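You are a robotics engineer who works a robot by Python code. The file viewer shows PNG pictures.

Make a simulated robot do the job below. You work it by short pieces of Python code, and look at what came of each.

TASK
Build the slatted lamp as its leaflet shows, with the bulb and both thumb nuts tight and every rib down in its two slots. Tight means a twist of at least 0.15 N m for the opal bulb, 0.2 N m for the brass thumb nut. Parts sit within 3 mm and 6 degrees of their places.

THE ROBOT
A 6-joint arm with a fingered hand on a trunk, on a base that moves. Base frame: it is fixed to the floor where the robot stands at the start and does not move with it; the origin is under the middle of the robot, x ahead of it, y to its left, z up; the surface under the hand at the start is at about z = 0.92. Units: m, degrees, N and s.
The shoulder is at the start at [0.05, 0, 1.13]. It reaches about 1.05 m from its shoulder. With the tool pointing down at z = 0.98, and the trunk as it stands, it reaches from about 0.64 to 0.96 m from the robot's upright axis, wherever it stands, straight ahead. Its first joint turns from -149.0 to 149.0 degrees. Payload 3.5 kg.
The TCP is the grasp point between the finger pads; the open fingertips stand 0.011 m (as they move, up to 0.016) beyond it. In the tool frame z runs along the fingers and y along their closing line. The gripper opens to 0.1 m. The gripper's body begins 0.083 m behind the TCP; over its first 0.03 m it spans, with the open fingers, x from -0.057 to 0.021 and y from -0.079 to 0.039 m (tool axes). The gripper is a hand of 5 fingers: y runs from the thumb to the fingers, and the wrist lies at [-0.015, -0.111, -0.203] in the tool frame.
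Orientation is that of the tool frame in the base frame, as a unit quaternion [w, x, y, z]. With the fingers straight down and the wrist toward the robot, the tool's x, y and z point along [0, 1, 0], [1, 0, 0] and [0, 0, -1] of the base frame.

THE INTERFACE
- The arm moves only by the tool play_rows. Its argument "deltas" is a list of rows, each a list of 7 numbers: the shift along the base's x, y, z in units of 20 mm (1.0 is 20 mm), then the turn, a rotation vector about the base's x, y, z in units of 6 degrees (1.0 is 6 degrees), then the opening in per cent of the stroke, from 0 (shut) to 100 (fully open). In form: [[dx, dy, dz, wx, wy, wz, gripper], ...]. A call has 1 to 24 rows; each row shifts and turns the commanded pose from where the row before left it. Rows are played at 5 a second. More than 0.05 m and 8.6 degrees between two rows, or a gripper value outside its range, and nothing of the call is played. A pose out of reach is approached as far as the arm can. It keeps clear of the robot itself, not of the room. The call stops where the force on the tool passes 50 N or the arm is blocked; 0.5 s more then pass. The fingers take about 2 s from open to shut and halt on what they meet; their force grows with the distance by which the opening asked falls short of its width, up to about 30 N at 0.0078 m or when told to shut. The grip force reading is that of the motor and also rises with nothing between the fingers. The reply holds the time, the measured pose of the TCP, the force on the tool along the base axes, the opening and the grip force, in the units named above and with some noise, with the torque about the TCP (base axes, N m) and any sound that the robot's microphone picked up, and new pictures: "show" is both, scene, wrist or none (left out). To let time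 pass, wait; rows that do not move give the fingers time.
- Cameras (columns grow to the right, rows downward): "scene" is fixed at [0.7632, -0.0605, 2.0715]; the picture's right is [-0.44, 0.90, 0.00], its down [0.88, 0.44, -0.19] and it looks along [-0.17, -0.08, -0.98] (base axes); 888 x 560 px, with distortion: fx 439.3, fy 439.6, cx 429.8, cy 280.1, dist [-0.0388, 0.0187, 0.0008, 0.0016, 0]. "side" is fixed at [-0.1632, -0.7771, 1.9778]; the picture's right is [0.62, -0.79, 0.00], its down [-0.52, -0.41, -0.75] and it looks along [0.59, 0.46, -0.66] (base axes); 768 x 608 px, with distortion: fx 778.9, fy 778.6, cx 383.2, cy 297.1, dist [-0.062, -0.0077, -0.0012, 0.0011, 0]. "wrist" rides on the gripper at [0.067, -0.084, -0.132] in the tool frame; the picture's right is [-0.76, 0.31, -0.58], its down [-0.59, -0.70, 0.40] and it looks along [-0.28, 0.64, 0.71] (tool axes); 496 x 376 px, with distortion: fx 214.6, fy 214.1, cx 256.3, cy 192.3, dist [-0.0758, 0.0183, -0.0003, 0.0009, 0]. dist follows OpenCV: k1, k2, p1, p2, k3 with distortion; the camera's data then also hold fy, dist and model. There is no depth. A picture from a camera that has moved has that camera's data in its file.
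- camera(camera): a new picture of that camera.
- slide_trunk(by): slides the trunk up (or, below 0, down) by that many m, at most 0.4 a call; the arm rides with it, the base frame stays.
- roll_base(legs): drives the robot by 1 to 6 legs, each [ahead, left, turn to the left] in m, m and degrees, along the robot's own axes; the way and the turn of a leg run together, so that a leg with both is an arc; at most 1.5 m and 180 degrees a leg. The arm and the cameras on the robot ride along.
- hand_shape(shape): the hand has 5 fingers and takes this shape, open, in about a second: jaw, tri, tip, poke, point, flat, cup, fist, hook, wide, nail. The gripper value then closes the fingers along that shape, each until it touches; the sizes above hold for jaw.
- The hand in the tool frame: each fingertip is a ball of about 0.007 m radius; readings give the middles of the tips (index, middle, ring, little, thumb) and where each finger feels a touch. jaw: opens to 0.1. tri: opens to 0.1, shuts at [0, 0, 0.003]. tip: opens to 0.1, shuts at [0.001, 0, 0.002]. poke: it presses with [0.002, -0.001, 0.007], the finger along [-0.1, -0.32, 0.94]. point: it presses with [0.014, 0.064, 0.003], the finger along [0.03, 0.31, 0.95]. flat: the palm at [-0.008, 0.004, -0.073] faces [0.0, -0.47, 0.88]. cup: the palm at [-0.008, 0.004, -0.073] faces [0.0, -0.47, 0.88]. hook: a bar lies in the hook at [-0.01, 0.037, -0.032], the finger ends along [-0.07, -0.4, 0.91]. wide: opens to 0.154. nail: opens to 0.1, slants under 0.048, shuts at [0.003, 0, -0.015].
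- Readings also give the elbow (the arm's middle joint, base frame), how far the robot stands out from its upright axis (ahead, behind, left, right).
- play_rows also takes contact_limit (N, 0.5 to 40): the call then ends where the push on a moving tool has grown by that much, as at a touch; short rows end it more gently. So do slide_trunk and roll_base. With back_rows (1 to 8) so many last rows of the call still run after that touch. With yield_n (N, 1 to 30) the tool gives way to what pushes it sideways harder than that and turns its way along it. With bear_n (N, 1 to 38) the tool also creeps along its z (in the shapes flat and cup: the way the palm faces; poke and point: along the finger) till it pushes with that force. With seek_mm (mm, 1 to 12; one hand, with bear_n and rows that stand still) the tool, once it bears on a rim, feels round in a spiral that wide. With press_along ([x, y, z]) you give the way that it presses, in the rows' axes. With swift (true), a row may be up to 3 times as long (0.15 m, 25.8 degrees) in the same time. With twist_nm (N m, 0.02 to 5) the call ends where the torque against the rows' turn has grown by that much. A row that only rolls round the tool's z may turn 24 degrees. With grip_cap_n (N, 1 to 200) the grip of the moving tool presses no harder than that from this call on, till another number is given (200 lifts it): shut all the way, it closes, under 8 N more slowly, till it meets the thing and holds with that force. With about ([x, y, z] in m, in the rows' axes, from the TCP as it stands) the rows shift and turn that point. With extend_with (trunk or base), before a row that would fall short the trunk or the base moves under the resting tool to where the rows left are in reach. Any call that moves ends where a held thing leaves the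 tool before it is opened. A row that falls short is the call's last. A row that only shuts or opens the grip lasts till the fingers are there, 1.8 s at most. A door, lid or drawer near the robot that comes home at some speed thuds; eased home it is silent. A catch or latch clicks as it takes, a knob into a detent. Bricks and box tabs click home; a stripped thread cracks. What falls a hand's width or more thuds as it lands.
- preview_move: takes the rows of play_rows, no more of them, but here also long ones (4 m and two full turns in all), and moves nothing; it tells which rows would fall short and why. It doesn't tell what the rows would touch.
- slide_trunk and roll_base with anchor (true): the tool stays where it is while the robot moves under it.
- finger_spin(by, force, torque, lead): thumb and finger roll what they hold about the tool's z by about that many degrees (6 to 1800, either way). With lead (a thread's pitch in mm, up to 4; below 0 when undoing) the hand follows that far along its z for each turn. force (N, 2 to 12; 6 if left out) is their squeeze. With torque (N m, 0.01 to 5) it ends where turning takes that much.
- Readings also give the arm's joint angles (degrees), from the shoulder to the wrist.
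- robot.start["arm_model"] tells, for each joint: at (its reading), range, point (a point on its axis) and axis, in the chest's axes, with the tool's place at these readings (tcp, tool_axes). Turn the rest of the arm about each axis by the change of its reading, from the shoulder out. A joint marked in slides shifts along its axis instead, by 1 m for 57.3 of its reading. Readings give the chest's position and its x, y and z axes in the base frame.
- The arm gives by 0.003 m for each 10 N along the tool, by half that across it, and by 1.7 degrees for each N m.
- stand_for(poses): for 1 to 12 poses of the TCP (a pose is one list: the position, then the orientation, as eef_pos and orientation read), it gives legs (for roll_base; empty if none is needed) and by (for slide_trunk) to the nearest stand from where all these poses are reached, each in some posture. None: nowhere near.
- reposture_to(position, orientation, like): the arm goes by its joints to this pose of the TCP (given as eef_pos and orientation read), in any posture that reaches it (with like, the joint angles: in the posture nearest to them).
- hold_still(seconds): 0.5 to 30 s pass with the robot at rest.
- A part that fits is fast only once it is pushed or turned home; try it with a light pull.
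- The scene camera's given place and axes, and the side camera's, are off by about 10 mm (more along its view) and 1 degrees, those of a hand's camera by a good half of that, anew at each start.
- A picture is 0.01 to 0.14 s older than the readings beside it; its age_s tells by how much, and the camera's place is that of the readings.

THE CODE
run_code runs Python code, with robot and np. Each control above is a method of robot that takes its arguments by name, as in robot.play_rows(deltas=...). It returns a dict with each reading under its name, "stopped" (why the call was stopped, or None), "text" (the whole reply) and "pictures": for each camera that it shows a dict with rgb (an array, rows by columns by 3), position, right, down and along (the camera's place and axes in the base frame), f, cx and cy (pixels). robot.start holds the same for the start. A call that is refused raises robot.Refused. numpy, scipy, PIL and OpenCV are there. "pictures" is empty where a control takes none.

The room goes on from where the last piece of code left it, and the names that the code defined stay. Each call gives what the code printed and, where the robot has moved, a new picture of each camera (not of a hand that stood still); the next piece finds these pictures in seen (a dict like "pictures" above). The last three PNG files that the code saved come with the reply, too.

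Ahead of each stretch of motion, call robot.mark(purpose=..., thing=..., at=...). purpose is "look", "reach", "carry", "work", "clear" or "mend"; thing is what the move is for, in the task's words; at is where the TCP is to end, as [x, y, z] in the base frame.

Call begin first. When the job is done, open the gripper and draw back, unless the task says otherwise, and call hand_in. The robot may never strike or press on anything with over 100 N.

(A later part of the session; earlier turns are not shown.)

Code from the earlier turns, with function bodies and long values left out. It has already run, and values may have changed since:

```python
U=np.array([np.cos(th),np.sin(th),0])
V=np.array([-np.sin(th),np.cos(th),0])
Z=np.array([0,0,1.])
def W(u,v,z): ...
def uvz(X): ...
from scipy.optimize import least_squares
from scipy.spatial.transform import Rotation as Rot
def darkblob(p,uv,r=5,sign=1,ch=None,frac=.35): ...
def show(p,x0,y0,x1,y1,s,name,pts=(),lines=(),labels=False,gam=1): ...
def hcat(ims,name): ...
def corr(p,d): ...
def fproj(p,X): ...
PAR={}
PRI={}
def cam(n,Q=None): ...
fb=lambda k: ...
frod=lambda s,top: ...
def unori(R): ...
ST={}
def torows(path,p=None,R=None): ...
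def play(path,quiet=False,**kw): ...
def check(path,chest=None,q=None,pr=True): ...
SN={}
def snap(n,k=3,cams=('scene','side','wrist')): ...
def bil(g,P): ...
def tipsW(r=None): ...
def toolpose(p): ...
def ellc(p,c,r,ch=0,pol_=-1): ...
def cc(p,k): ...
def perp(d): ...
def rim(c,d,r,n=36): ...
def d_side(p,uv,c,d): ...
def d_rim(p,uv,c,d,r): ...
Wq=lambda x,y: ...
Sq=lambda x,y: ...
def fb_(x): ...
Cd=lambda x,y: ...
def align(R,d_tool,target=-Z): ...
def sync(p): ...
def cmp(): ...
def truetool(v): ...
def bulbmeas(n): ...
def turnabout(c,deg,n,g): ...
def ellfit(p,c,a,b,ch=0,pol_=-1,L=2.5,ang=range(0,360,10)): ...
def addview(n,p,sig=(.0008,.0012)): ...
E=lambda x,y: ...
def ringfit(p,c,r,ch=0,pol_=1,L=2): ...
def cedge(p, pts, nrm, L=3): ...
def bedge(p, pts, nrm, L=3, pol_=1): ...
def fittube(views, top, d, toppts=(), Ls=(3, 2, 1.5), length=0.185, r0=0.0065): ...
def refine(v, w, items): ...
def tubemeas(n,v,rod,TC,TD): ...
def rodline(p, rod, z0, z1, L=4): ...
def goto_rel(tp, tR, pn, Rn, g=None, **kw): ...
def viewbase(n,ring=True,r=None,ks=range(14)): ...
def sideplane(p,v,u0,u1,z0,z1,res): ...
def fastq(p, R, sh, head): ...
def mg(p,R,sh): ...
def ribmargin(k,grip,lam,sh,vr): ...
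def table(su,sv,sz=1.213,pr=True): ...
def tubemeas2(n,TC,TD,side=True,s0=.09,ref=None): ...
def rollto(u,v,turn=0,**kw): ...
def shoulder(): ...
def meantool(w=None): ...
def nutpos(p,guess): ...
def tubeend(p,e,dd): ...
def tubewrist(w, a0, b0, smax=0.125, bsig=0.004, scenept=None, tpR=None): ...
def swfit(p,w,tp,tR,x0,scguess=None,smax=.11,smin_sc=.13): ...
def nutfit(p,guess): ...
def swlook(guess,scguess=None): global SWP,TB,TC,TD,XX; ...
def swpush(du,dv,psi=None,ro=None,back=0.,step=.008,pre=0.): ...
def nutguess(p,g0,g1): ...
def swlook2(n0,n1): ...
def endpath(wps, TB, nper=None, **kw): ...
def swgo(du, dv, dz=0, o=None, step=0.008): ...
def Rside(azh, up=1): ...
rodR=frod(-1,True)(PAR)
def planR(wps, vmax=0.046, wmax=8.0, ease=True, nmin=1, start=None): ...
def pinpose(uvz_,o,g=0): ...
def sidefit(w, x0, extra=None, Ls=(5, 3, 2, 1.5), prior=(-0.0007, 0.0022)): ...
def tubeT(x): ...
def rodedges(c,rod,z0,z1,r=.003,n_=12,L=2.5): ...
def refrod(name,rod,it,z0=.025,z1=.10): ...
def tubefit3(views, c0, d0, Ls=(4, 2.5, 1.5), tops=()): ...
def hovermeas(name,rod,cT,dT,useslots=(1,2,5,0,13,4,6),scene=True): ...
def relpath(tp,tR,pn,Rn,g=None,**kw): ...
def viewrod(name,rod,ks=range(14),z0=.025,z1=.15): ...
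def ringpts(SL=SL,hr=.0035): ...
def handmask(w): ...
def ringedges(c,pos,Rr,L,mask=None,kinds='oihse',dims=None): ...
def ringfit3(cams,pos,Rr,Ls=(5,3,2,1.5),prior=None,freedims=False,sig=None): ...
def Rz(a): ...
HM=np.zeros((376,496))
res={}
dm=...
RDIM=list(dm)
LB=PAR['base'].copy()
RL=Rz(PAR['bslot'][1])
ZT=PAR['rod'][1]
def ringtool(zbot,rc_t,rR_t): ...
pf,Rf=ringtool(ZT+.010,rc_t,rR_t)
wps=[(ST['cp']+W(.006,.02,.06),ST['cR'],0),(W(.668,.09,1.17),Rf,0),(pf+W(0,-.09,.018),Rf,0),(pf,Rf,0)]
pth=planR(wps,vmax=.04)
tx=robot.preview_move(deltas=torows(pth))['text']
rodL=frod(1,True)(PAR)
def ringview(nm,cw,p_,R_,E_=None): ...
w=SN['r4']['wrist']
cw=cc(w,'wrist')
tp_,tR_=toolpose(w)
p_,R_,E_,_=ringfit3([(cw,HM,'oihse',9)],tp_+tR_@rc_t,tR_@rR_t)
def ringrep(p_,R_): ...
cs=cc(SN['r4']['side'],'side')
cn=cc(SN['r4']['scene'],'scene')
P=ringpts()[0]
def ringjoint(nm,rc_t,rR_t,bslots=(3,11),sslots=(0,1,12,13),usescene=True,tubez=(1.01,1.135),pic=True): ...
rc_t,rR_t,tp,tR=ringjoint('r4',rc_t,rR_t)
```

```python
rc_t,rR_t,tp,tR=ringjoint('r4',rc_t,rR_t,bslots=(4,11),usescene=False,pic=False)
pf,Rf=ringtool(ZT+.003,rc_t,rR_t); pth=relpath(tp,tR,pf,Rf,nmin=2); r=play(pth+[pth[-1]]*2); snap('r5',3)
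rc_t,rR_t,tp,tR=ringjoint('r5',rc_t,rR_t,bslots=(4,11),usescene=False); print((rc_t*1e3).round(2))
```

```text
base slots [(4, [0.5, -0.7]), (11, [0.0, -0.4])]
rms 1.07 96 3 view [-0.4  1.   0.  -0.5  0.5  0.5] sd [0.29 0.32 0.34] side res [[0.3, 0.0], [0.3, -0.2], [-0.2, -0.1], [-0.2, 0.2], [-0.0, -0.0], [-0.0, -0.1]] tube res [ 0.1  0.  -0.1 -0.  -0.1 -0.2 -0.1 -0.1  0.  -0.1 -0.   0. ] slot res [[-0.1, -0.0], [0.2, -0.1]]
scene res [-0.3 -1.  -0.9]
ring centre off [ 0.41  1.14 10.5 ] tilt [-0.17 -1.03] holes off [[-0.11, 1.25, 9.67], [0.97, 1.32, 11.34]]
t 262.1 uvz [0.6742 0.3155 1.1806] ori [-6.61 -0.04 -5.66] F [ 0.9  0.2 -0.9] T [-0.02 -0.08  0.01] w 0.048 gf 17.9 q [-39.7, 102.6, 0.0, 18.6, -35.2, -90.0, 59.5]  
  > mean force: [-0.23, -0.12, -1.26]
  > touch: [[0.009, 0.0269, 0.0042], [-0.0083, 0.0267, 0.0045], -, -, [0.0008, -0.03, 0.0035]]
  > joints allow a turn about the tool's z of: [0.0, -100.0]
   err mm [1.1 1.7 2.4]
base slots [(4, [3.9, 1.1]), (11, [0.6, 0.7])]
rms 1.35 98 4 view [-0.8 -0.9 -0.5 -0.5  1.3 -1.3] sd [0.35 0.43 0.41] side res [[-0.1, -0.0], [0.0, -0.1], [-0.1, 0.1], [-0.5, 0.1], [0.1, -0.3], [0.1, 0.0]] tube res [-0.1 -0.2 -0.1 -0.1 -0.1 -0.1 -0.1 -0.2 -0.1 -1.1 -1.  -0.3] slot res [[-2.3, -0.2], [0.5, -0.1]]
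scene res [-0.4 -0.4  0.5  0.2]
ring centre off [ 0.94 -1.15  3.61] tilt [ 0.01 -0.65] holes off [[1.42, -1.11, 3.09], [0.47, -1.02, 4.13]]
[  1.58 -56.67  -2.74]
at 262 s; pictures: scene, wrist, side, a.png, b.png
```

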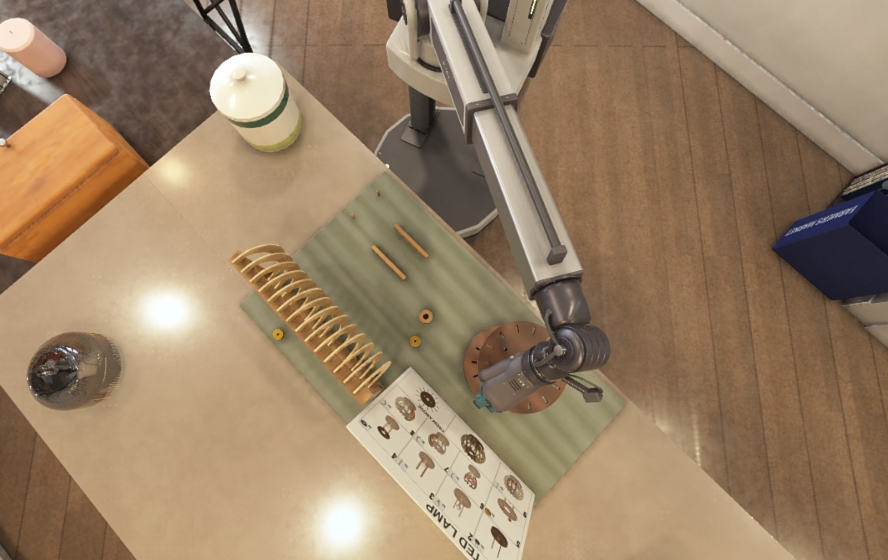

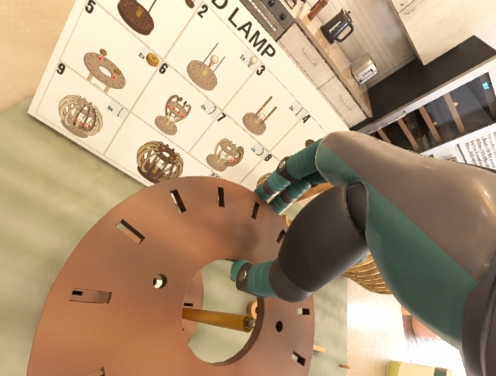

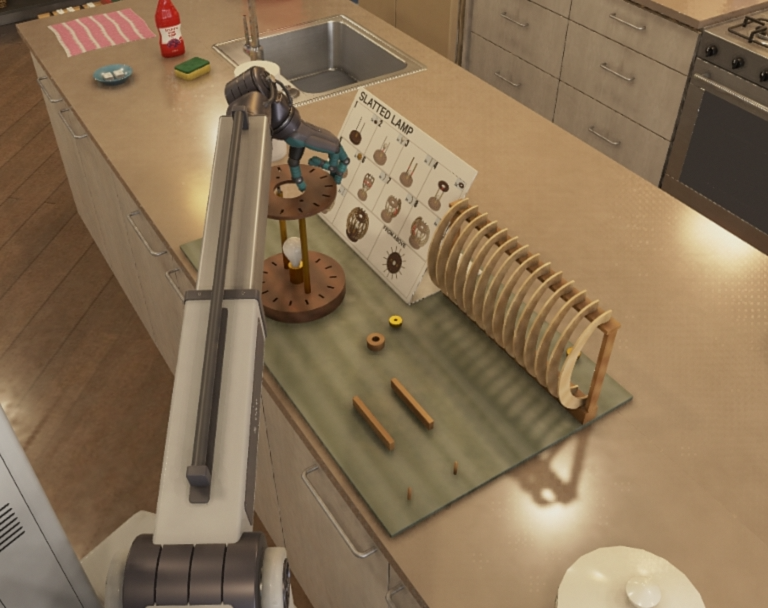

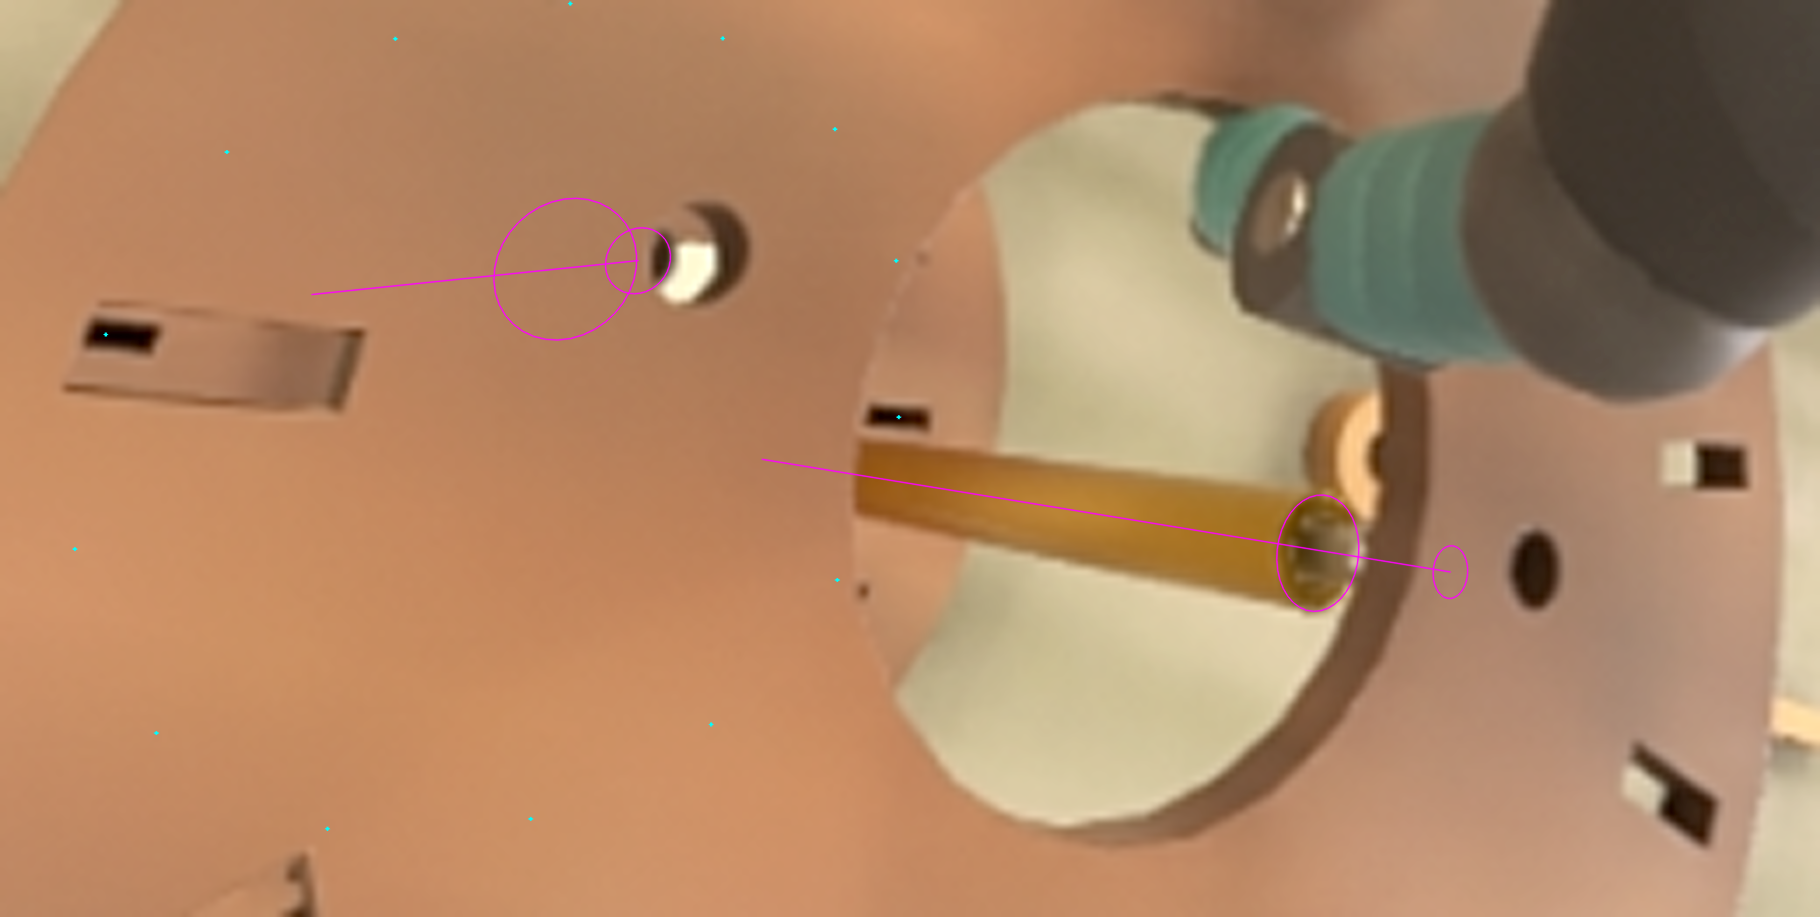

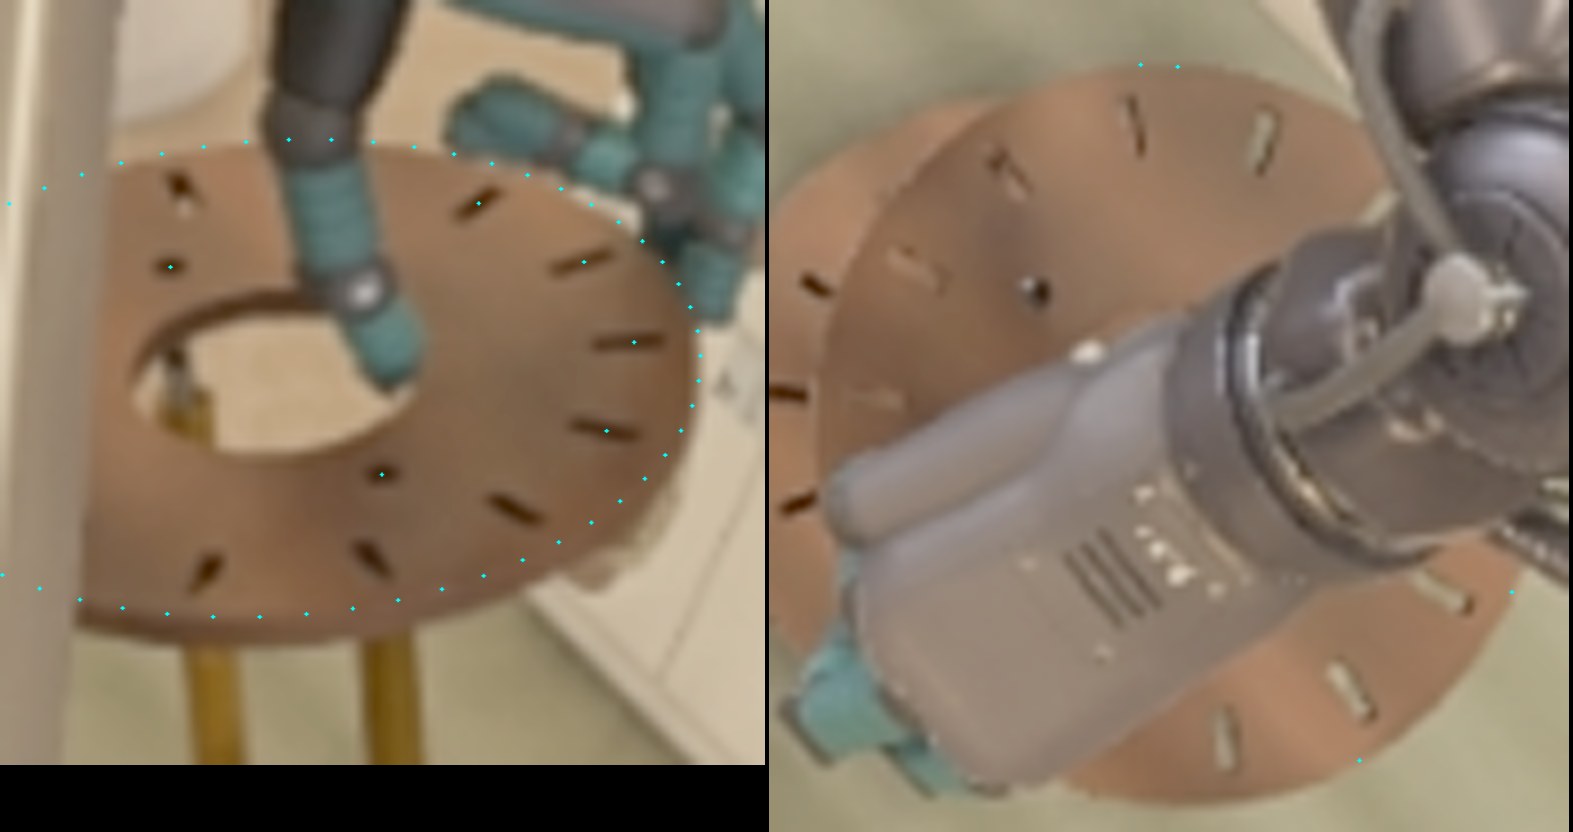

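```python
rc_t,rR_t,tp,tR=ringjoint('r5',rc_t,rR_t,bslots=(11,),usescene=False,pic=False)
pf,Rf=ringtool(ZT+.003,rc_t,rR_t); Rh=Rot.from_rotvec(.6*Rot.from_matrix(Rf@tR.T).as_rotvec()).as_matrix()@tR; pf=np.r_[LB[:2],ZT+.003+.008]-Rh@rc_t
pth=relpath(tp,tR,pf,Rh,nmin=1); r=play(pth+[pth[-1]]*2); snap('r6',3)
rc_t,rR_t,tp,tR=ringjoint('r6',rc_t,rR_t,bslots=(11,),usescene=False); print((rc_t*1e3).round(2))
```

```text
base slots [(11, [0.6, 0.7])]
rms 1.06 98 5 view [-0.6 -0.6 -0.6 -1.1  0.1 -0.1] sd [0.29 0.33 0.35] side res [[-0.1, -0.0], [0.1, -0.0], [0.0, 0.1], [-0.5, 0.1], [0.1, -0.3], [0.2, 0.1]] tube res [ 0.1 -0.   0.1  0.1  0.   0.   0.  -0.1  0.  -1.  -0.9 -0.2] slot res [[-0.0, -0.2]]
scene res [-0.6 -0.5 -0.7  0.6  0.4]
ring centre off [ 0.82 -1.63  3.77] tilt [-0.03 -0.57] holes off [[1.34, -1.6, 3.31], [0.31, -1.5, 4.23]]
t 262.8 uvz [0.6727 0.3153 1.1788] ori [-7.17 -0.22 -6.21] F [ 0.1 -0.1 -0.6] T [ 0.01 -0.07 -0.01] w 0.048 gf 18.5 q [-39.9, 102.5, 0.0, 18.8, -35.4, -90.6, 59.8]  
  > mean force: [-0.46, -0.05, -1.05]
  > touch: [[0.0089, 0.0279, 0.0037], [-0.008, 0.0266, 0.0039], -, -, [0.0009, -0.0301, 0.0031]]
  > joints allow a turn about the tool's z of: [0.0, -100.0]
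   err mm [0.5 0.3 1.3]
base slots [(11, [-0.1, 0.4])]
rms 1.00 94 1 view [-0.3  0.4  1.  -0.7 -0.1  0.1] sd [0.28 0.31 0.33] side res [[-0.1, 0.0], [0.1, -0.0], [-0.3, 0.1], [0.1, 0.0], [-0.1, -0.2], [0.1, -0.0]] tube res [ 0.5 -0.1  0.  -0.1 -0.1 -0.  -0.  -0.1 -0.  -0.9 -0.9 -0. ] slot res [[0.0, -0.1]]
scene res [-0.7]
ring centre off [-0.82  1.01  2.55] tilt [ 0.18 -0.07] holes off [[-0.82, 0.97, 2.5], [-0.87, 1.08, 2.61]]
[  1.52 -56.7   -2.63]
at 263 s; pictures: scene, wrist, side, a.png, b.png
```

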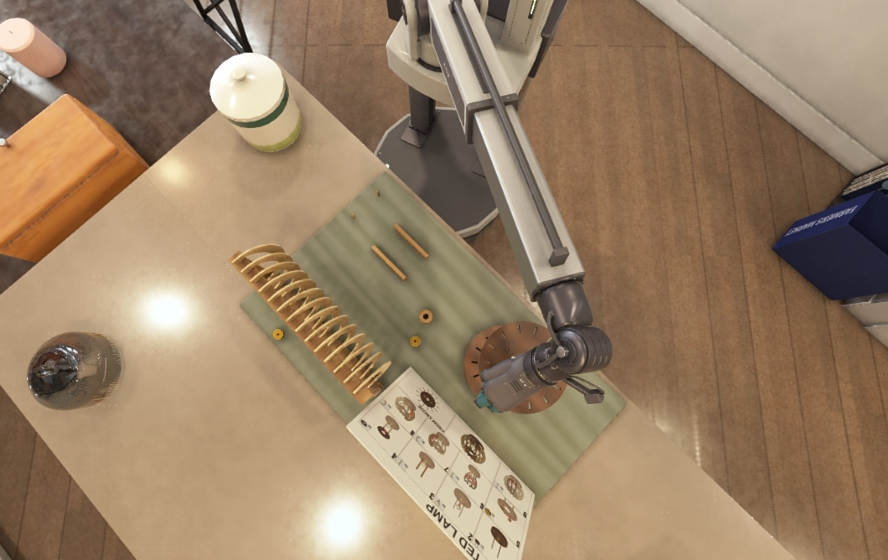

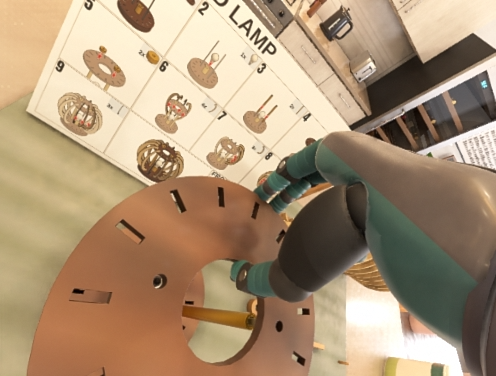

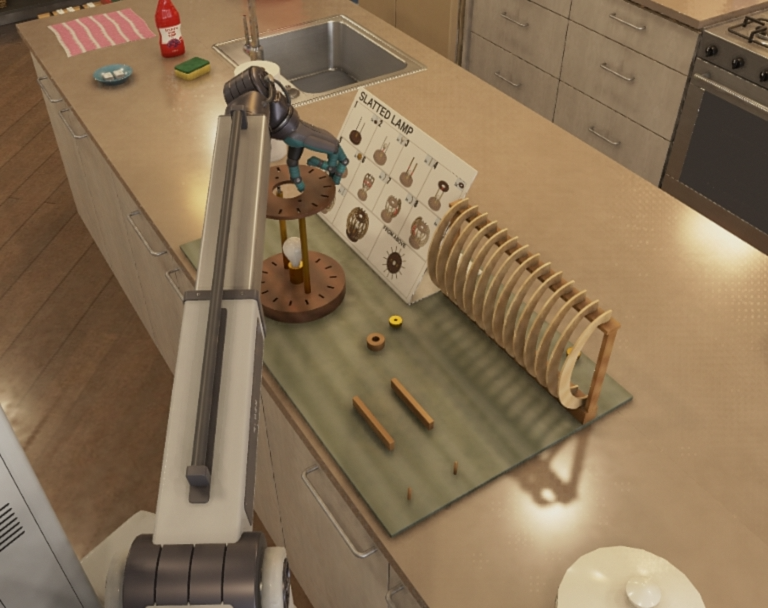

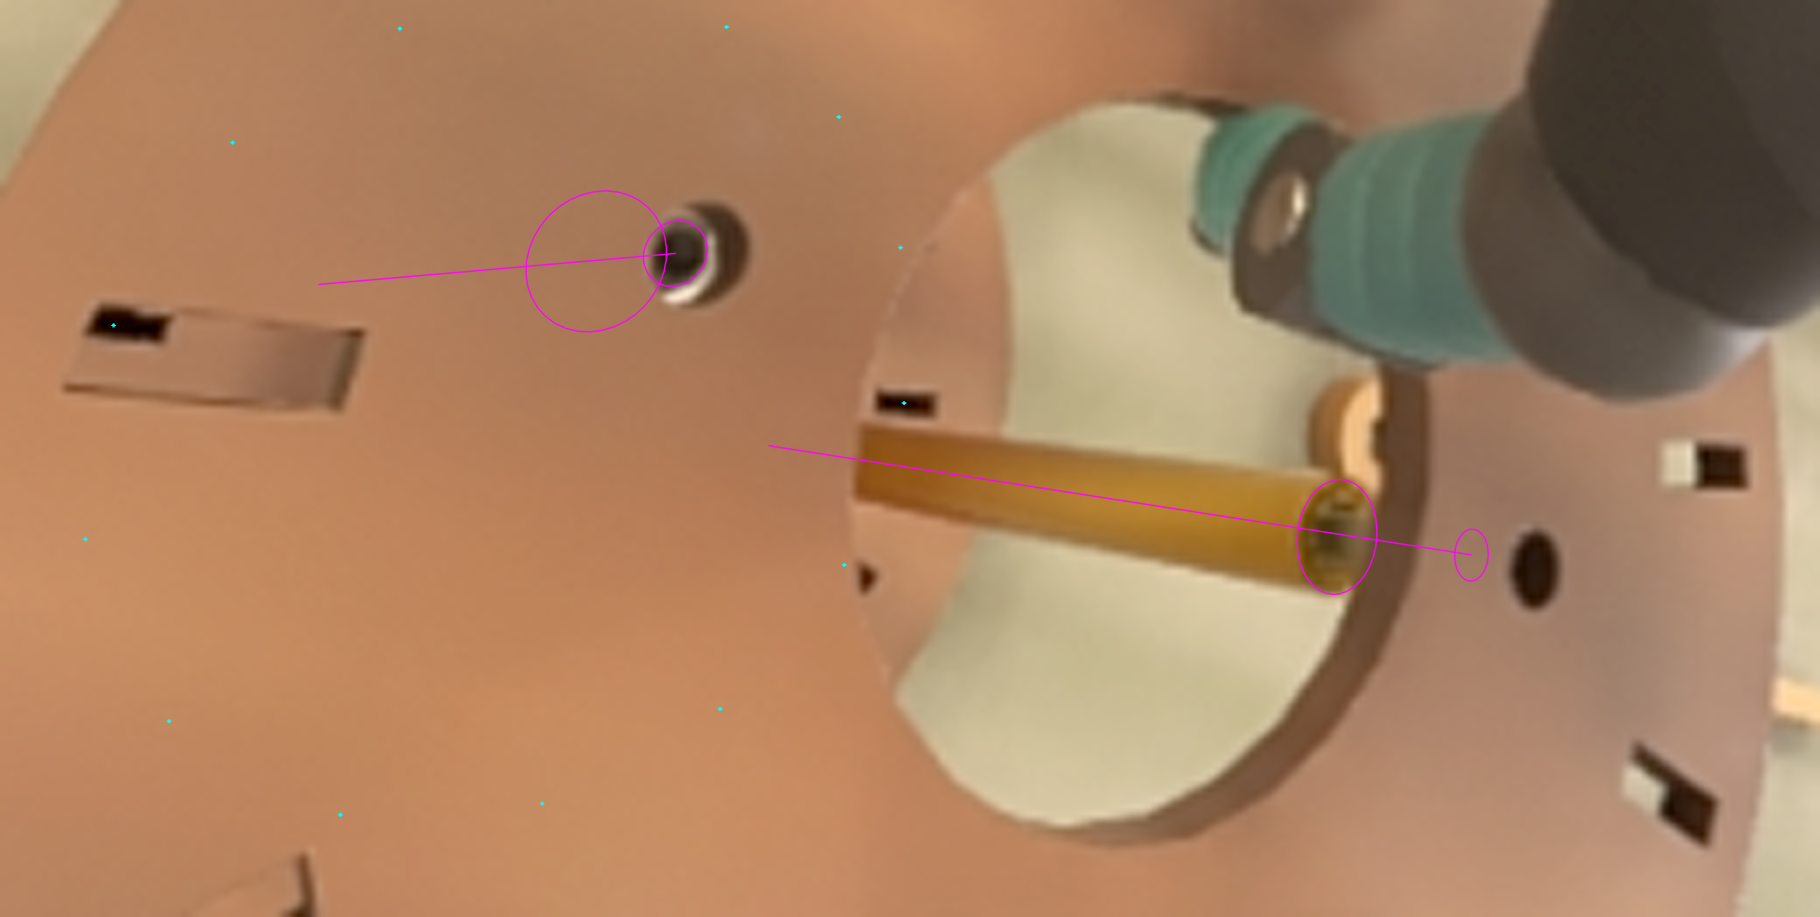

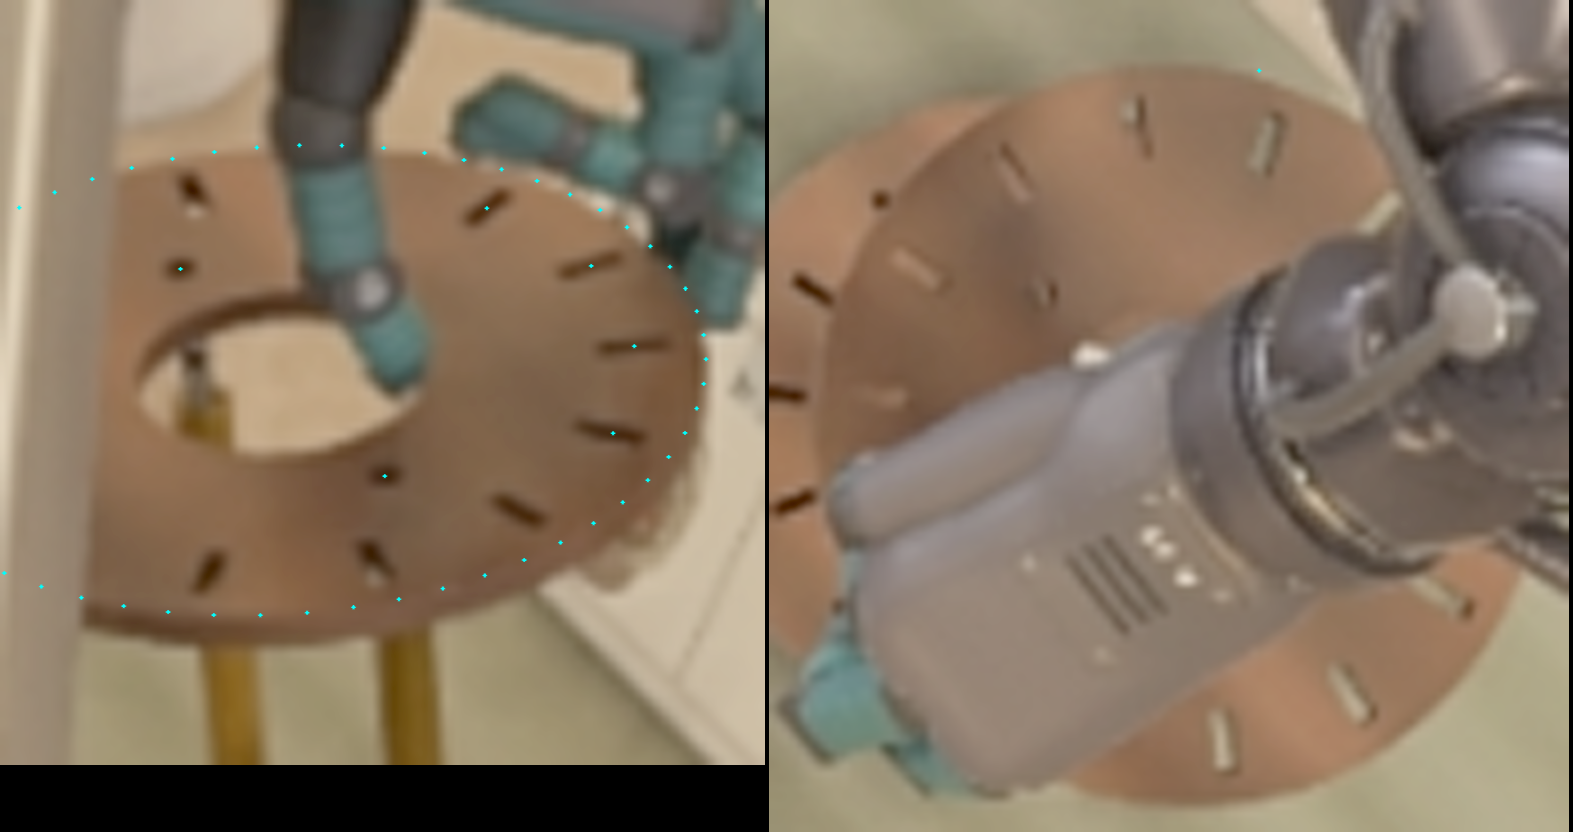

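```python
c0=ST['cp']+W(.0007,-.00085,0); R=ST['cR']
r=play([(c0,R,0)]+[(c0-Z*a,R,0) for a in(.002,.004,.007,.011,.015,.018,.022,.026,.029)],contact_limit=3); snap('r7',3)
rc2,rR2,tp,tR=ringjoint('r7',rc_t,rR_t,bslots=(),usescene=False,tubez=(1.02,1.10))
```

```text
t 265.2 uvz [0.6718 0.3156 1.1597] ori [-7.16 -0.42 -6.09] F [ 0.6 -0.6  0.7] T [ 0.   -0.01 -0.04] w 0.0479 gf 18.8 q [-39.9, 101.3, 0.0, 18.6, -35.3, -89.7, 60.5] STOP: stopped in row 9: the force on the tool changed by as much as was asked; the commanded pose now lies on the row's line, as far along as the tool got
  > touch: [[0.0086, 0.029, 0.0042], [-0.0076, 0.0282, 0.0036], -, -, [0.0002, -0.0291, 0.0032]]
  > joints allow a turn about the tool's z of: [0.0, -110.0]
  > stopped in row 9: the force on the tool changed by as much as was asked; the commanded pose now lies on the row's line, as far along as the tool got
   err mm [-1.2  1.5 11.2]
base slots []
rms 2.65 81 3 view [-0.3  0.9 -0.6  0.1 -0.6  0.2] sd [0.39 0.54 0.54] side res [[-0.0, 0.1], [0.4, -0.1], [0.0, 0.3], [-0.3, 0.4], [-2.5, -5.0], [3.1, -0.4]] tube res [-0.  -0.2 -0.1 -0.  -0.   0.   0.  -0.  -0.   0.  -0.1 -0.1] slot res []
scene res [-0.4 -0.8  0.2]
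ring centre off [  0.3    0.52 -14.69] tilt [ 1.37 -0.36] holes off [[0.39, 0.52, -14.97], [-0.17, 0.62, -14.39]]
at 265 s; pictures: scene, wrist, side, a.png, b.png
```

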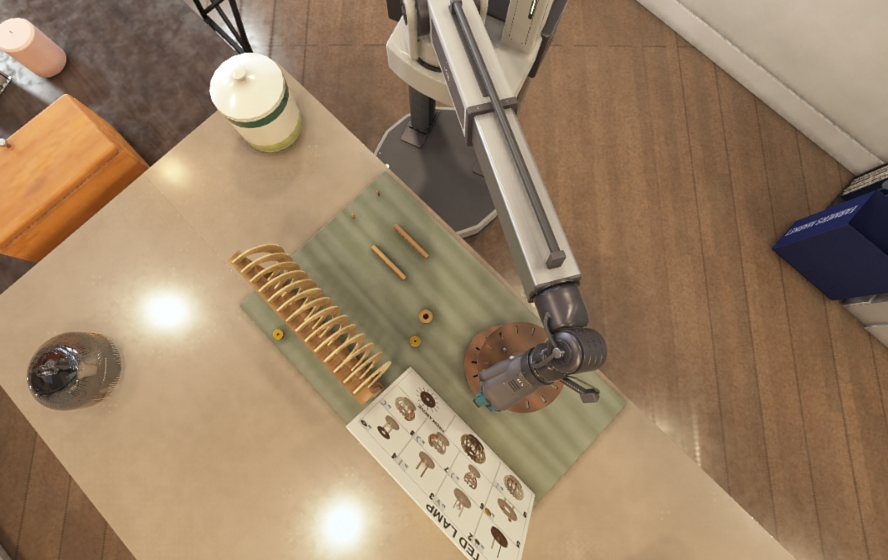

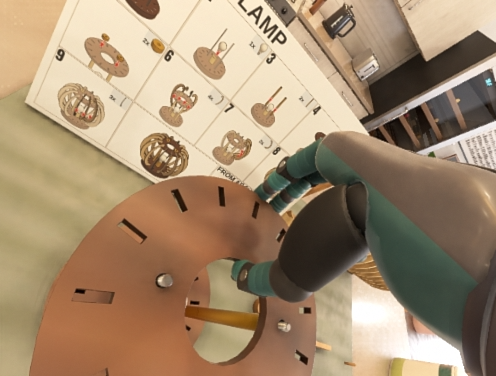

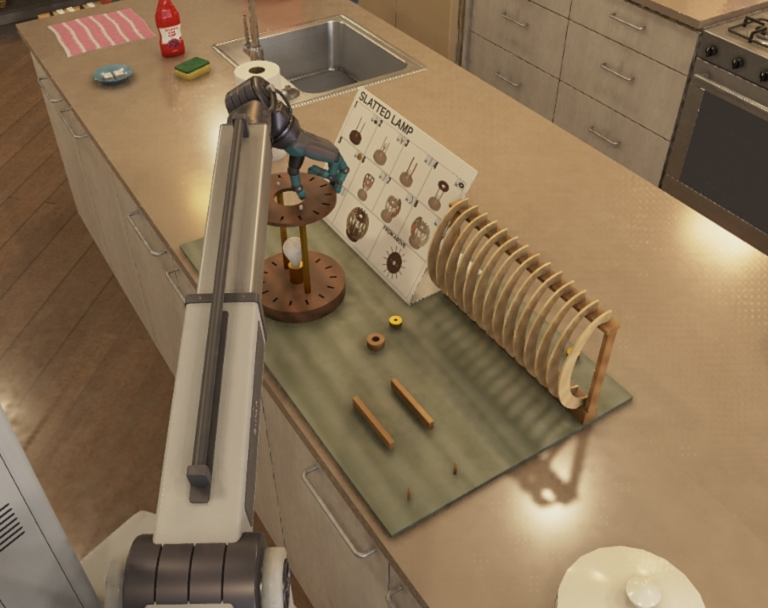

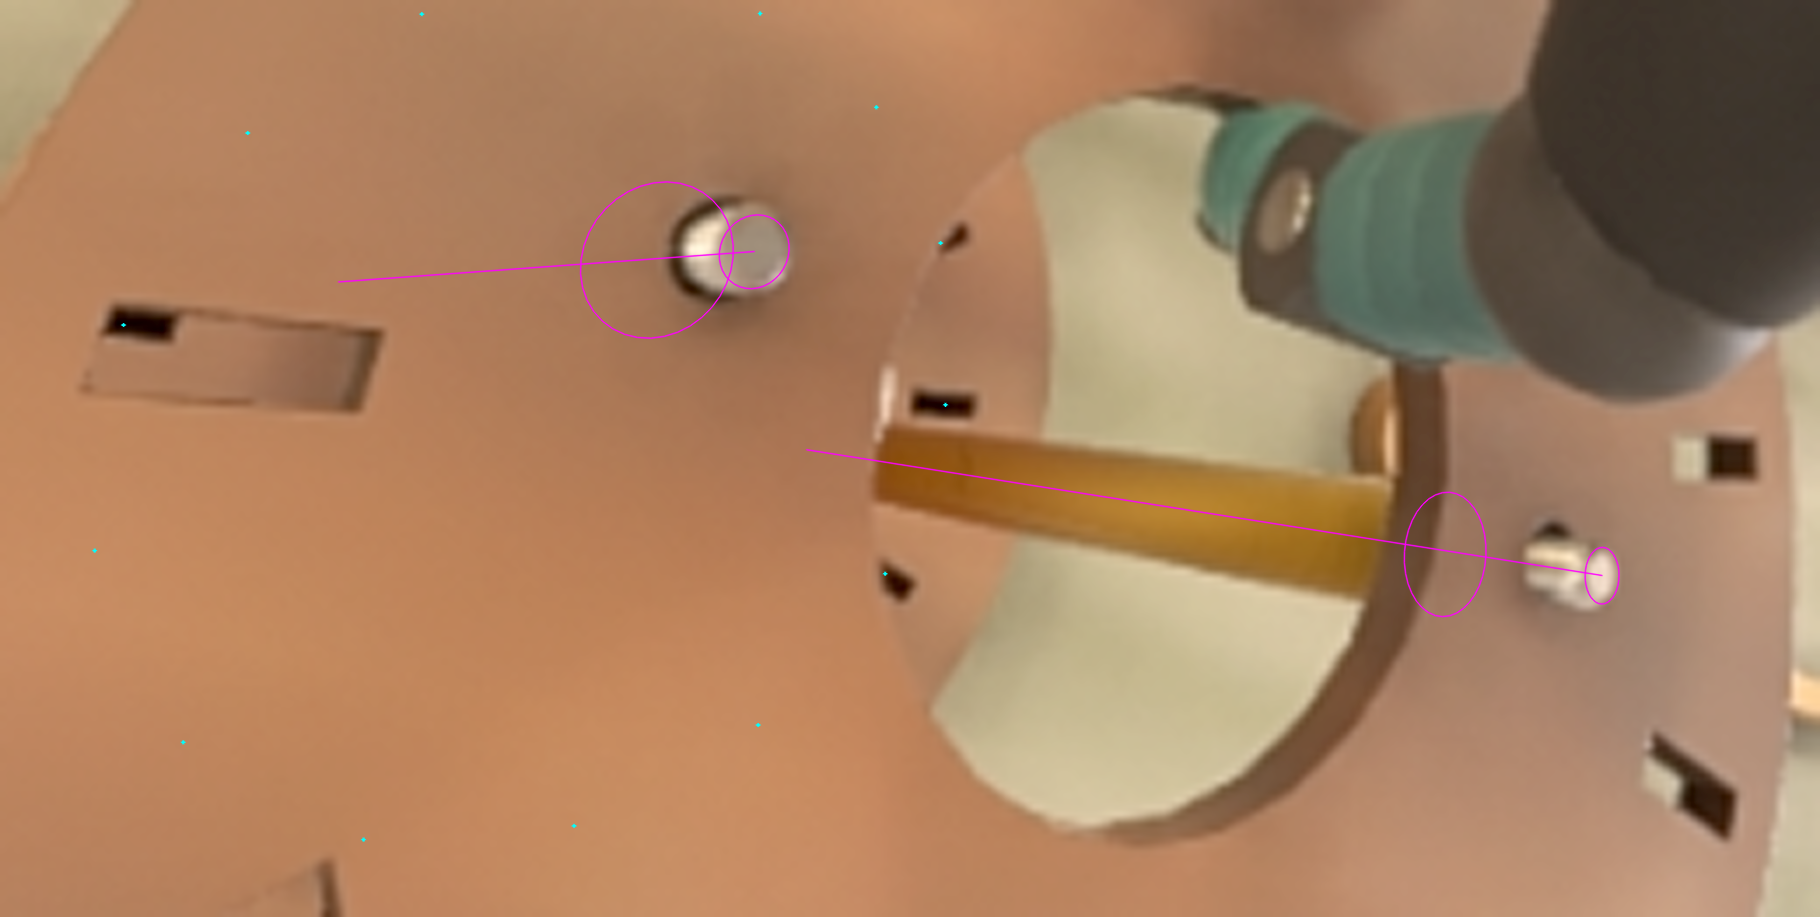

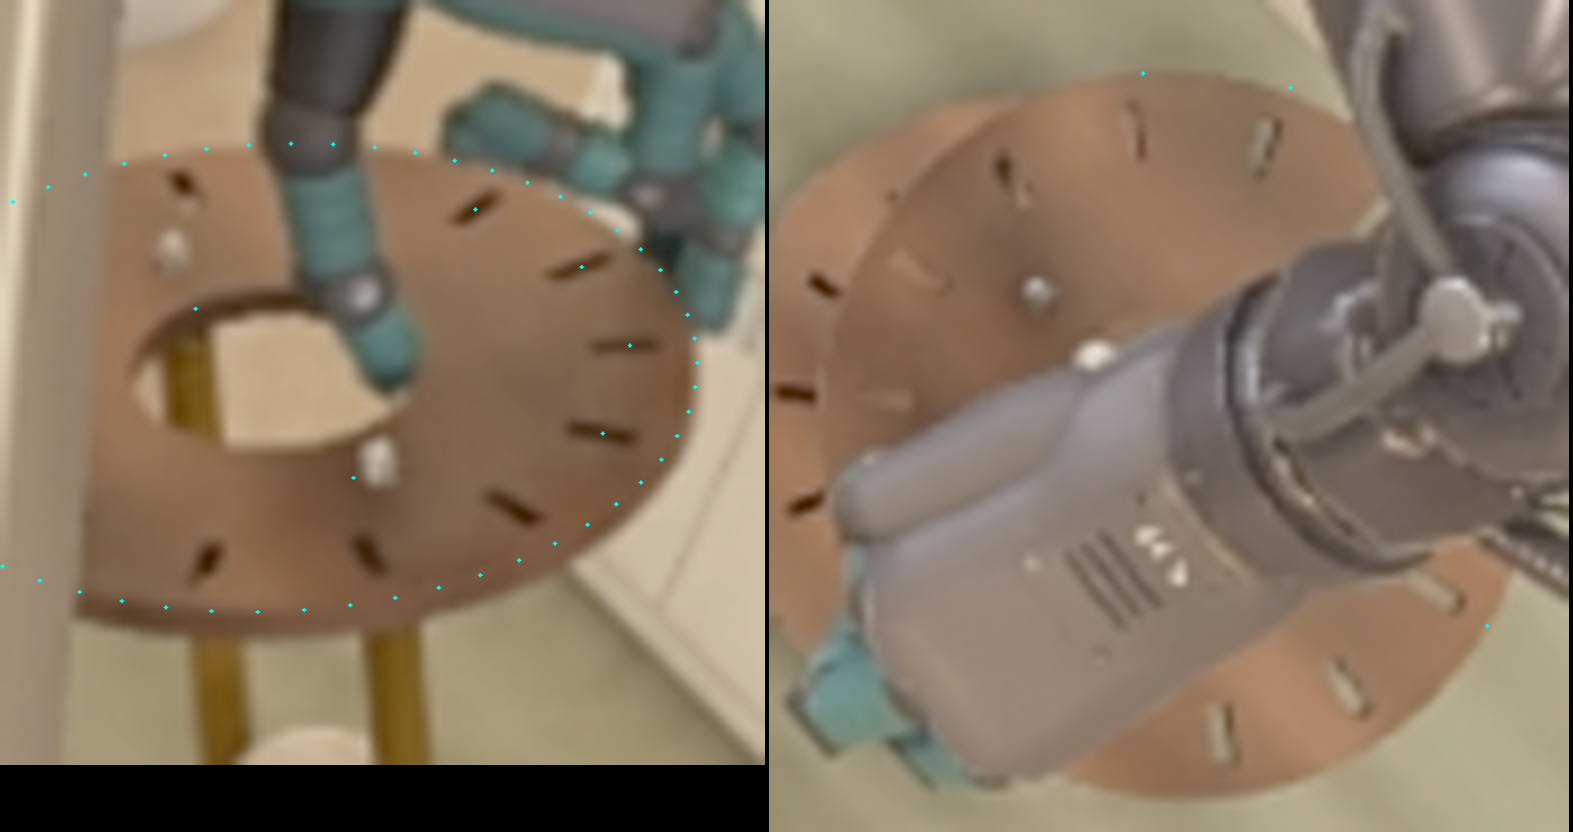

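```python
print((rc2*1e3).round(2),(rc_t*1e3).round(2),np.degrees(Rot.from_matrix(rR2@rR_t.T).as_rotvec()).round(2))
free=tp+tR@rc_t; d=np.r_[LB[:2],0]-free; d[2]=0; print('unloaded ring offset',uvz(-d)*1e3, 'yaw',np.degrees(np.arctan2((tR@rR_t)[:,0]@V,(tR@rR_t)[:,0]@U)))
c0=ST['cp']+d; R=ST['cR']
pth=[(ST['cp']+Z*.002,R,0),(c0+Z*.002,R,0),(c0+Z*.001,R,0)]+[(c0-Z*a,R,0) for a in(.001,.003,.006,.009,.012)]
r=play(pth,contact_limit=3.5); snap('r8',3)
rc2,rR2,tp,tR=ringjoint('r8',rc_t,rR_t,bslots=(11,),usescene=False,tubez=(1.02,1.10))
```

```text
[  0.93 -55.83  -3.82] [  1.52 -56.7   -2.63] [ 0.93  0.02 -0.47]
unloaded ring offset [-0.5213  1.1008  0.    ] yaw -0.5119263115860833
t 267.5 uvz [0.6734 0.3141 1.1521] ori [-7.16 -0.45 -5.93] F [-0.4  0.8  0.4] T [ 0.02  0.04 -0.01] w 0.0485 gf 18.0 q [-39.7, 100.7, 0.0, 18.4, -35.2, -89.1, 60.7] STOP: stopped in row 8: the force on the tool changed by as much as was asked; the commanded pose now lies on the row's line, as far along as the tool got
  > touch: [[0.0098, 0.0284, 0.0036], [-0.008, 0.0279, 0.0037], -, -, [-0.0005, -0.0303, 0.0028]]
  > joints allow a turn about the tool's z of: [10.0, -110.0]
  > stopped in row 8: the force on the tool changed by as much as was asked; the commanded pose now lies on the row's line, as far along as the tool got
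   err mm [ 1.2 -0.4  4.4]
base slots [(11, [-0.7, -0.6])]
rms 3.23 82 1 view [ 0.4  0.8  0.3  0.8 -1.1  0.7] sd [0.29 0.34 0.42] side res [[0.2, 0.0], [0.1, 0.0], [-0.1, -0.0], [-0.2, -0.0], [-2.1, -6.7], [3.7, 1.0]] tube res [ 0.2 -0.  -0.1 -0.1 -0.  -0.1 -0.1 -0.1 -0.  -0.1 -0.  -0.2] slot res [[0.0, -0.0]]
scene res [0.4]
ring centre off [  0.43  -0.7  -22.27] tilt [ 1.   -0.01] holes off [[0.2, -0.74, -22.27], [0.39, -0.65, -22.27]]
at 268 s; pictures: scene, wrist, side, a.png, b.png
```

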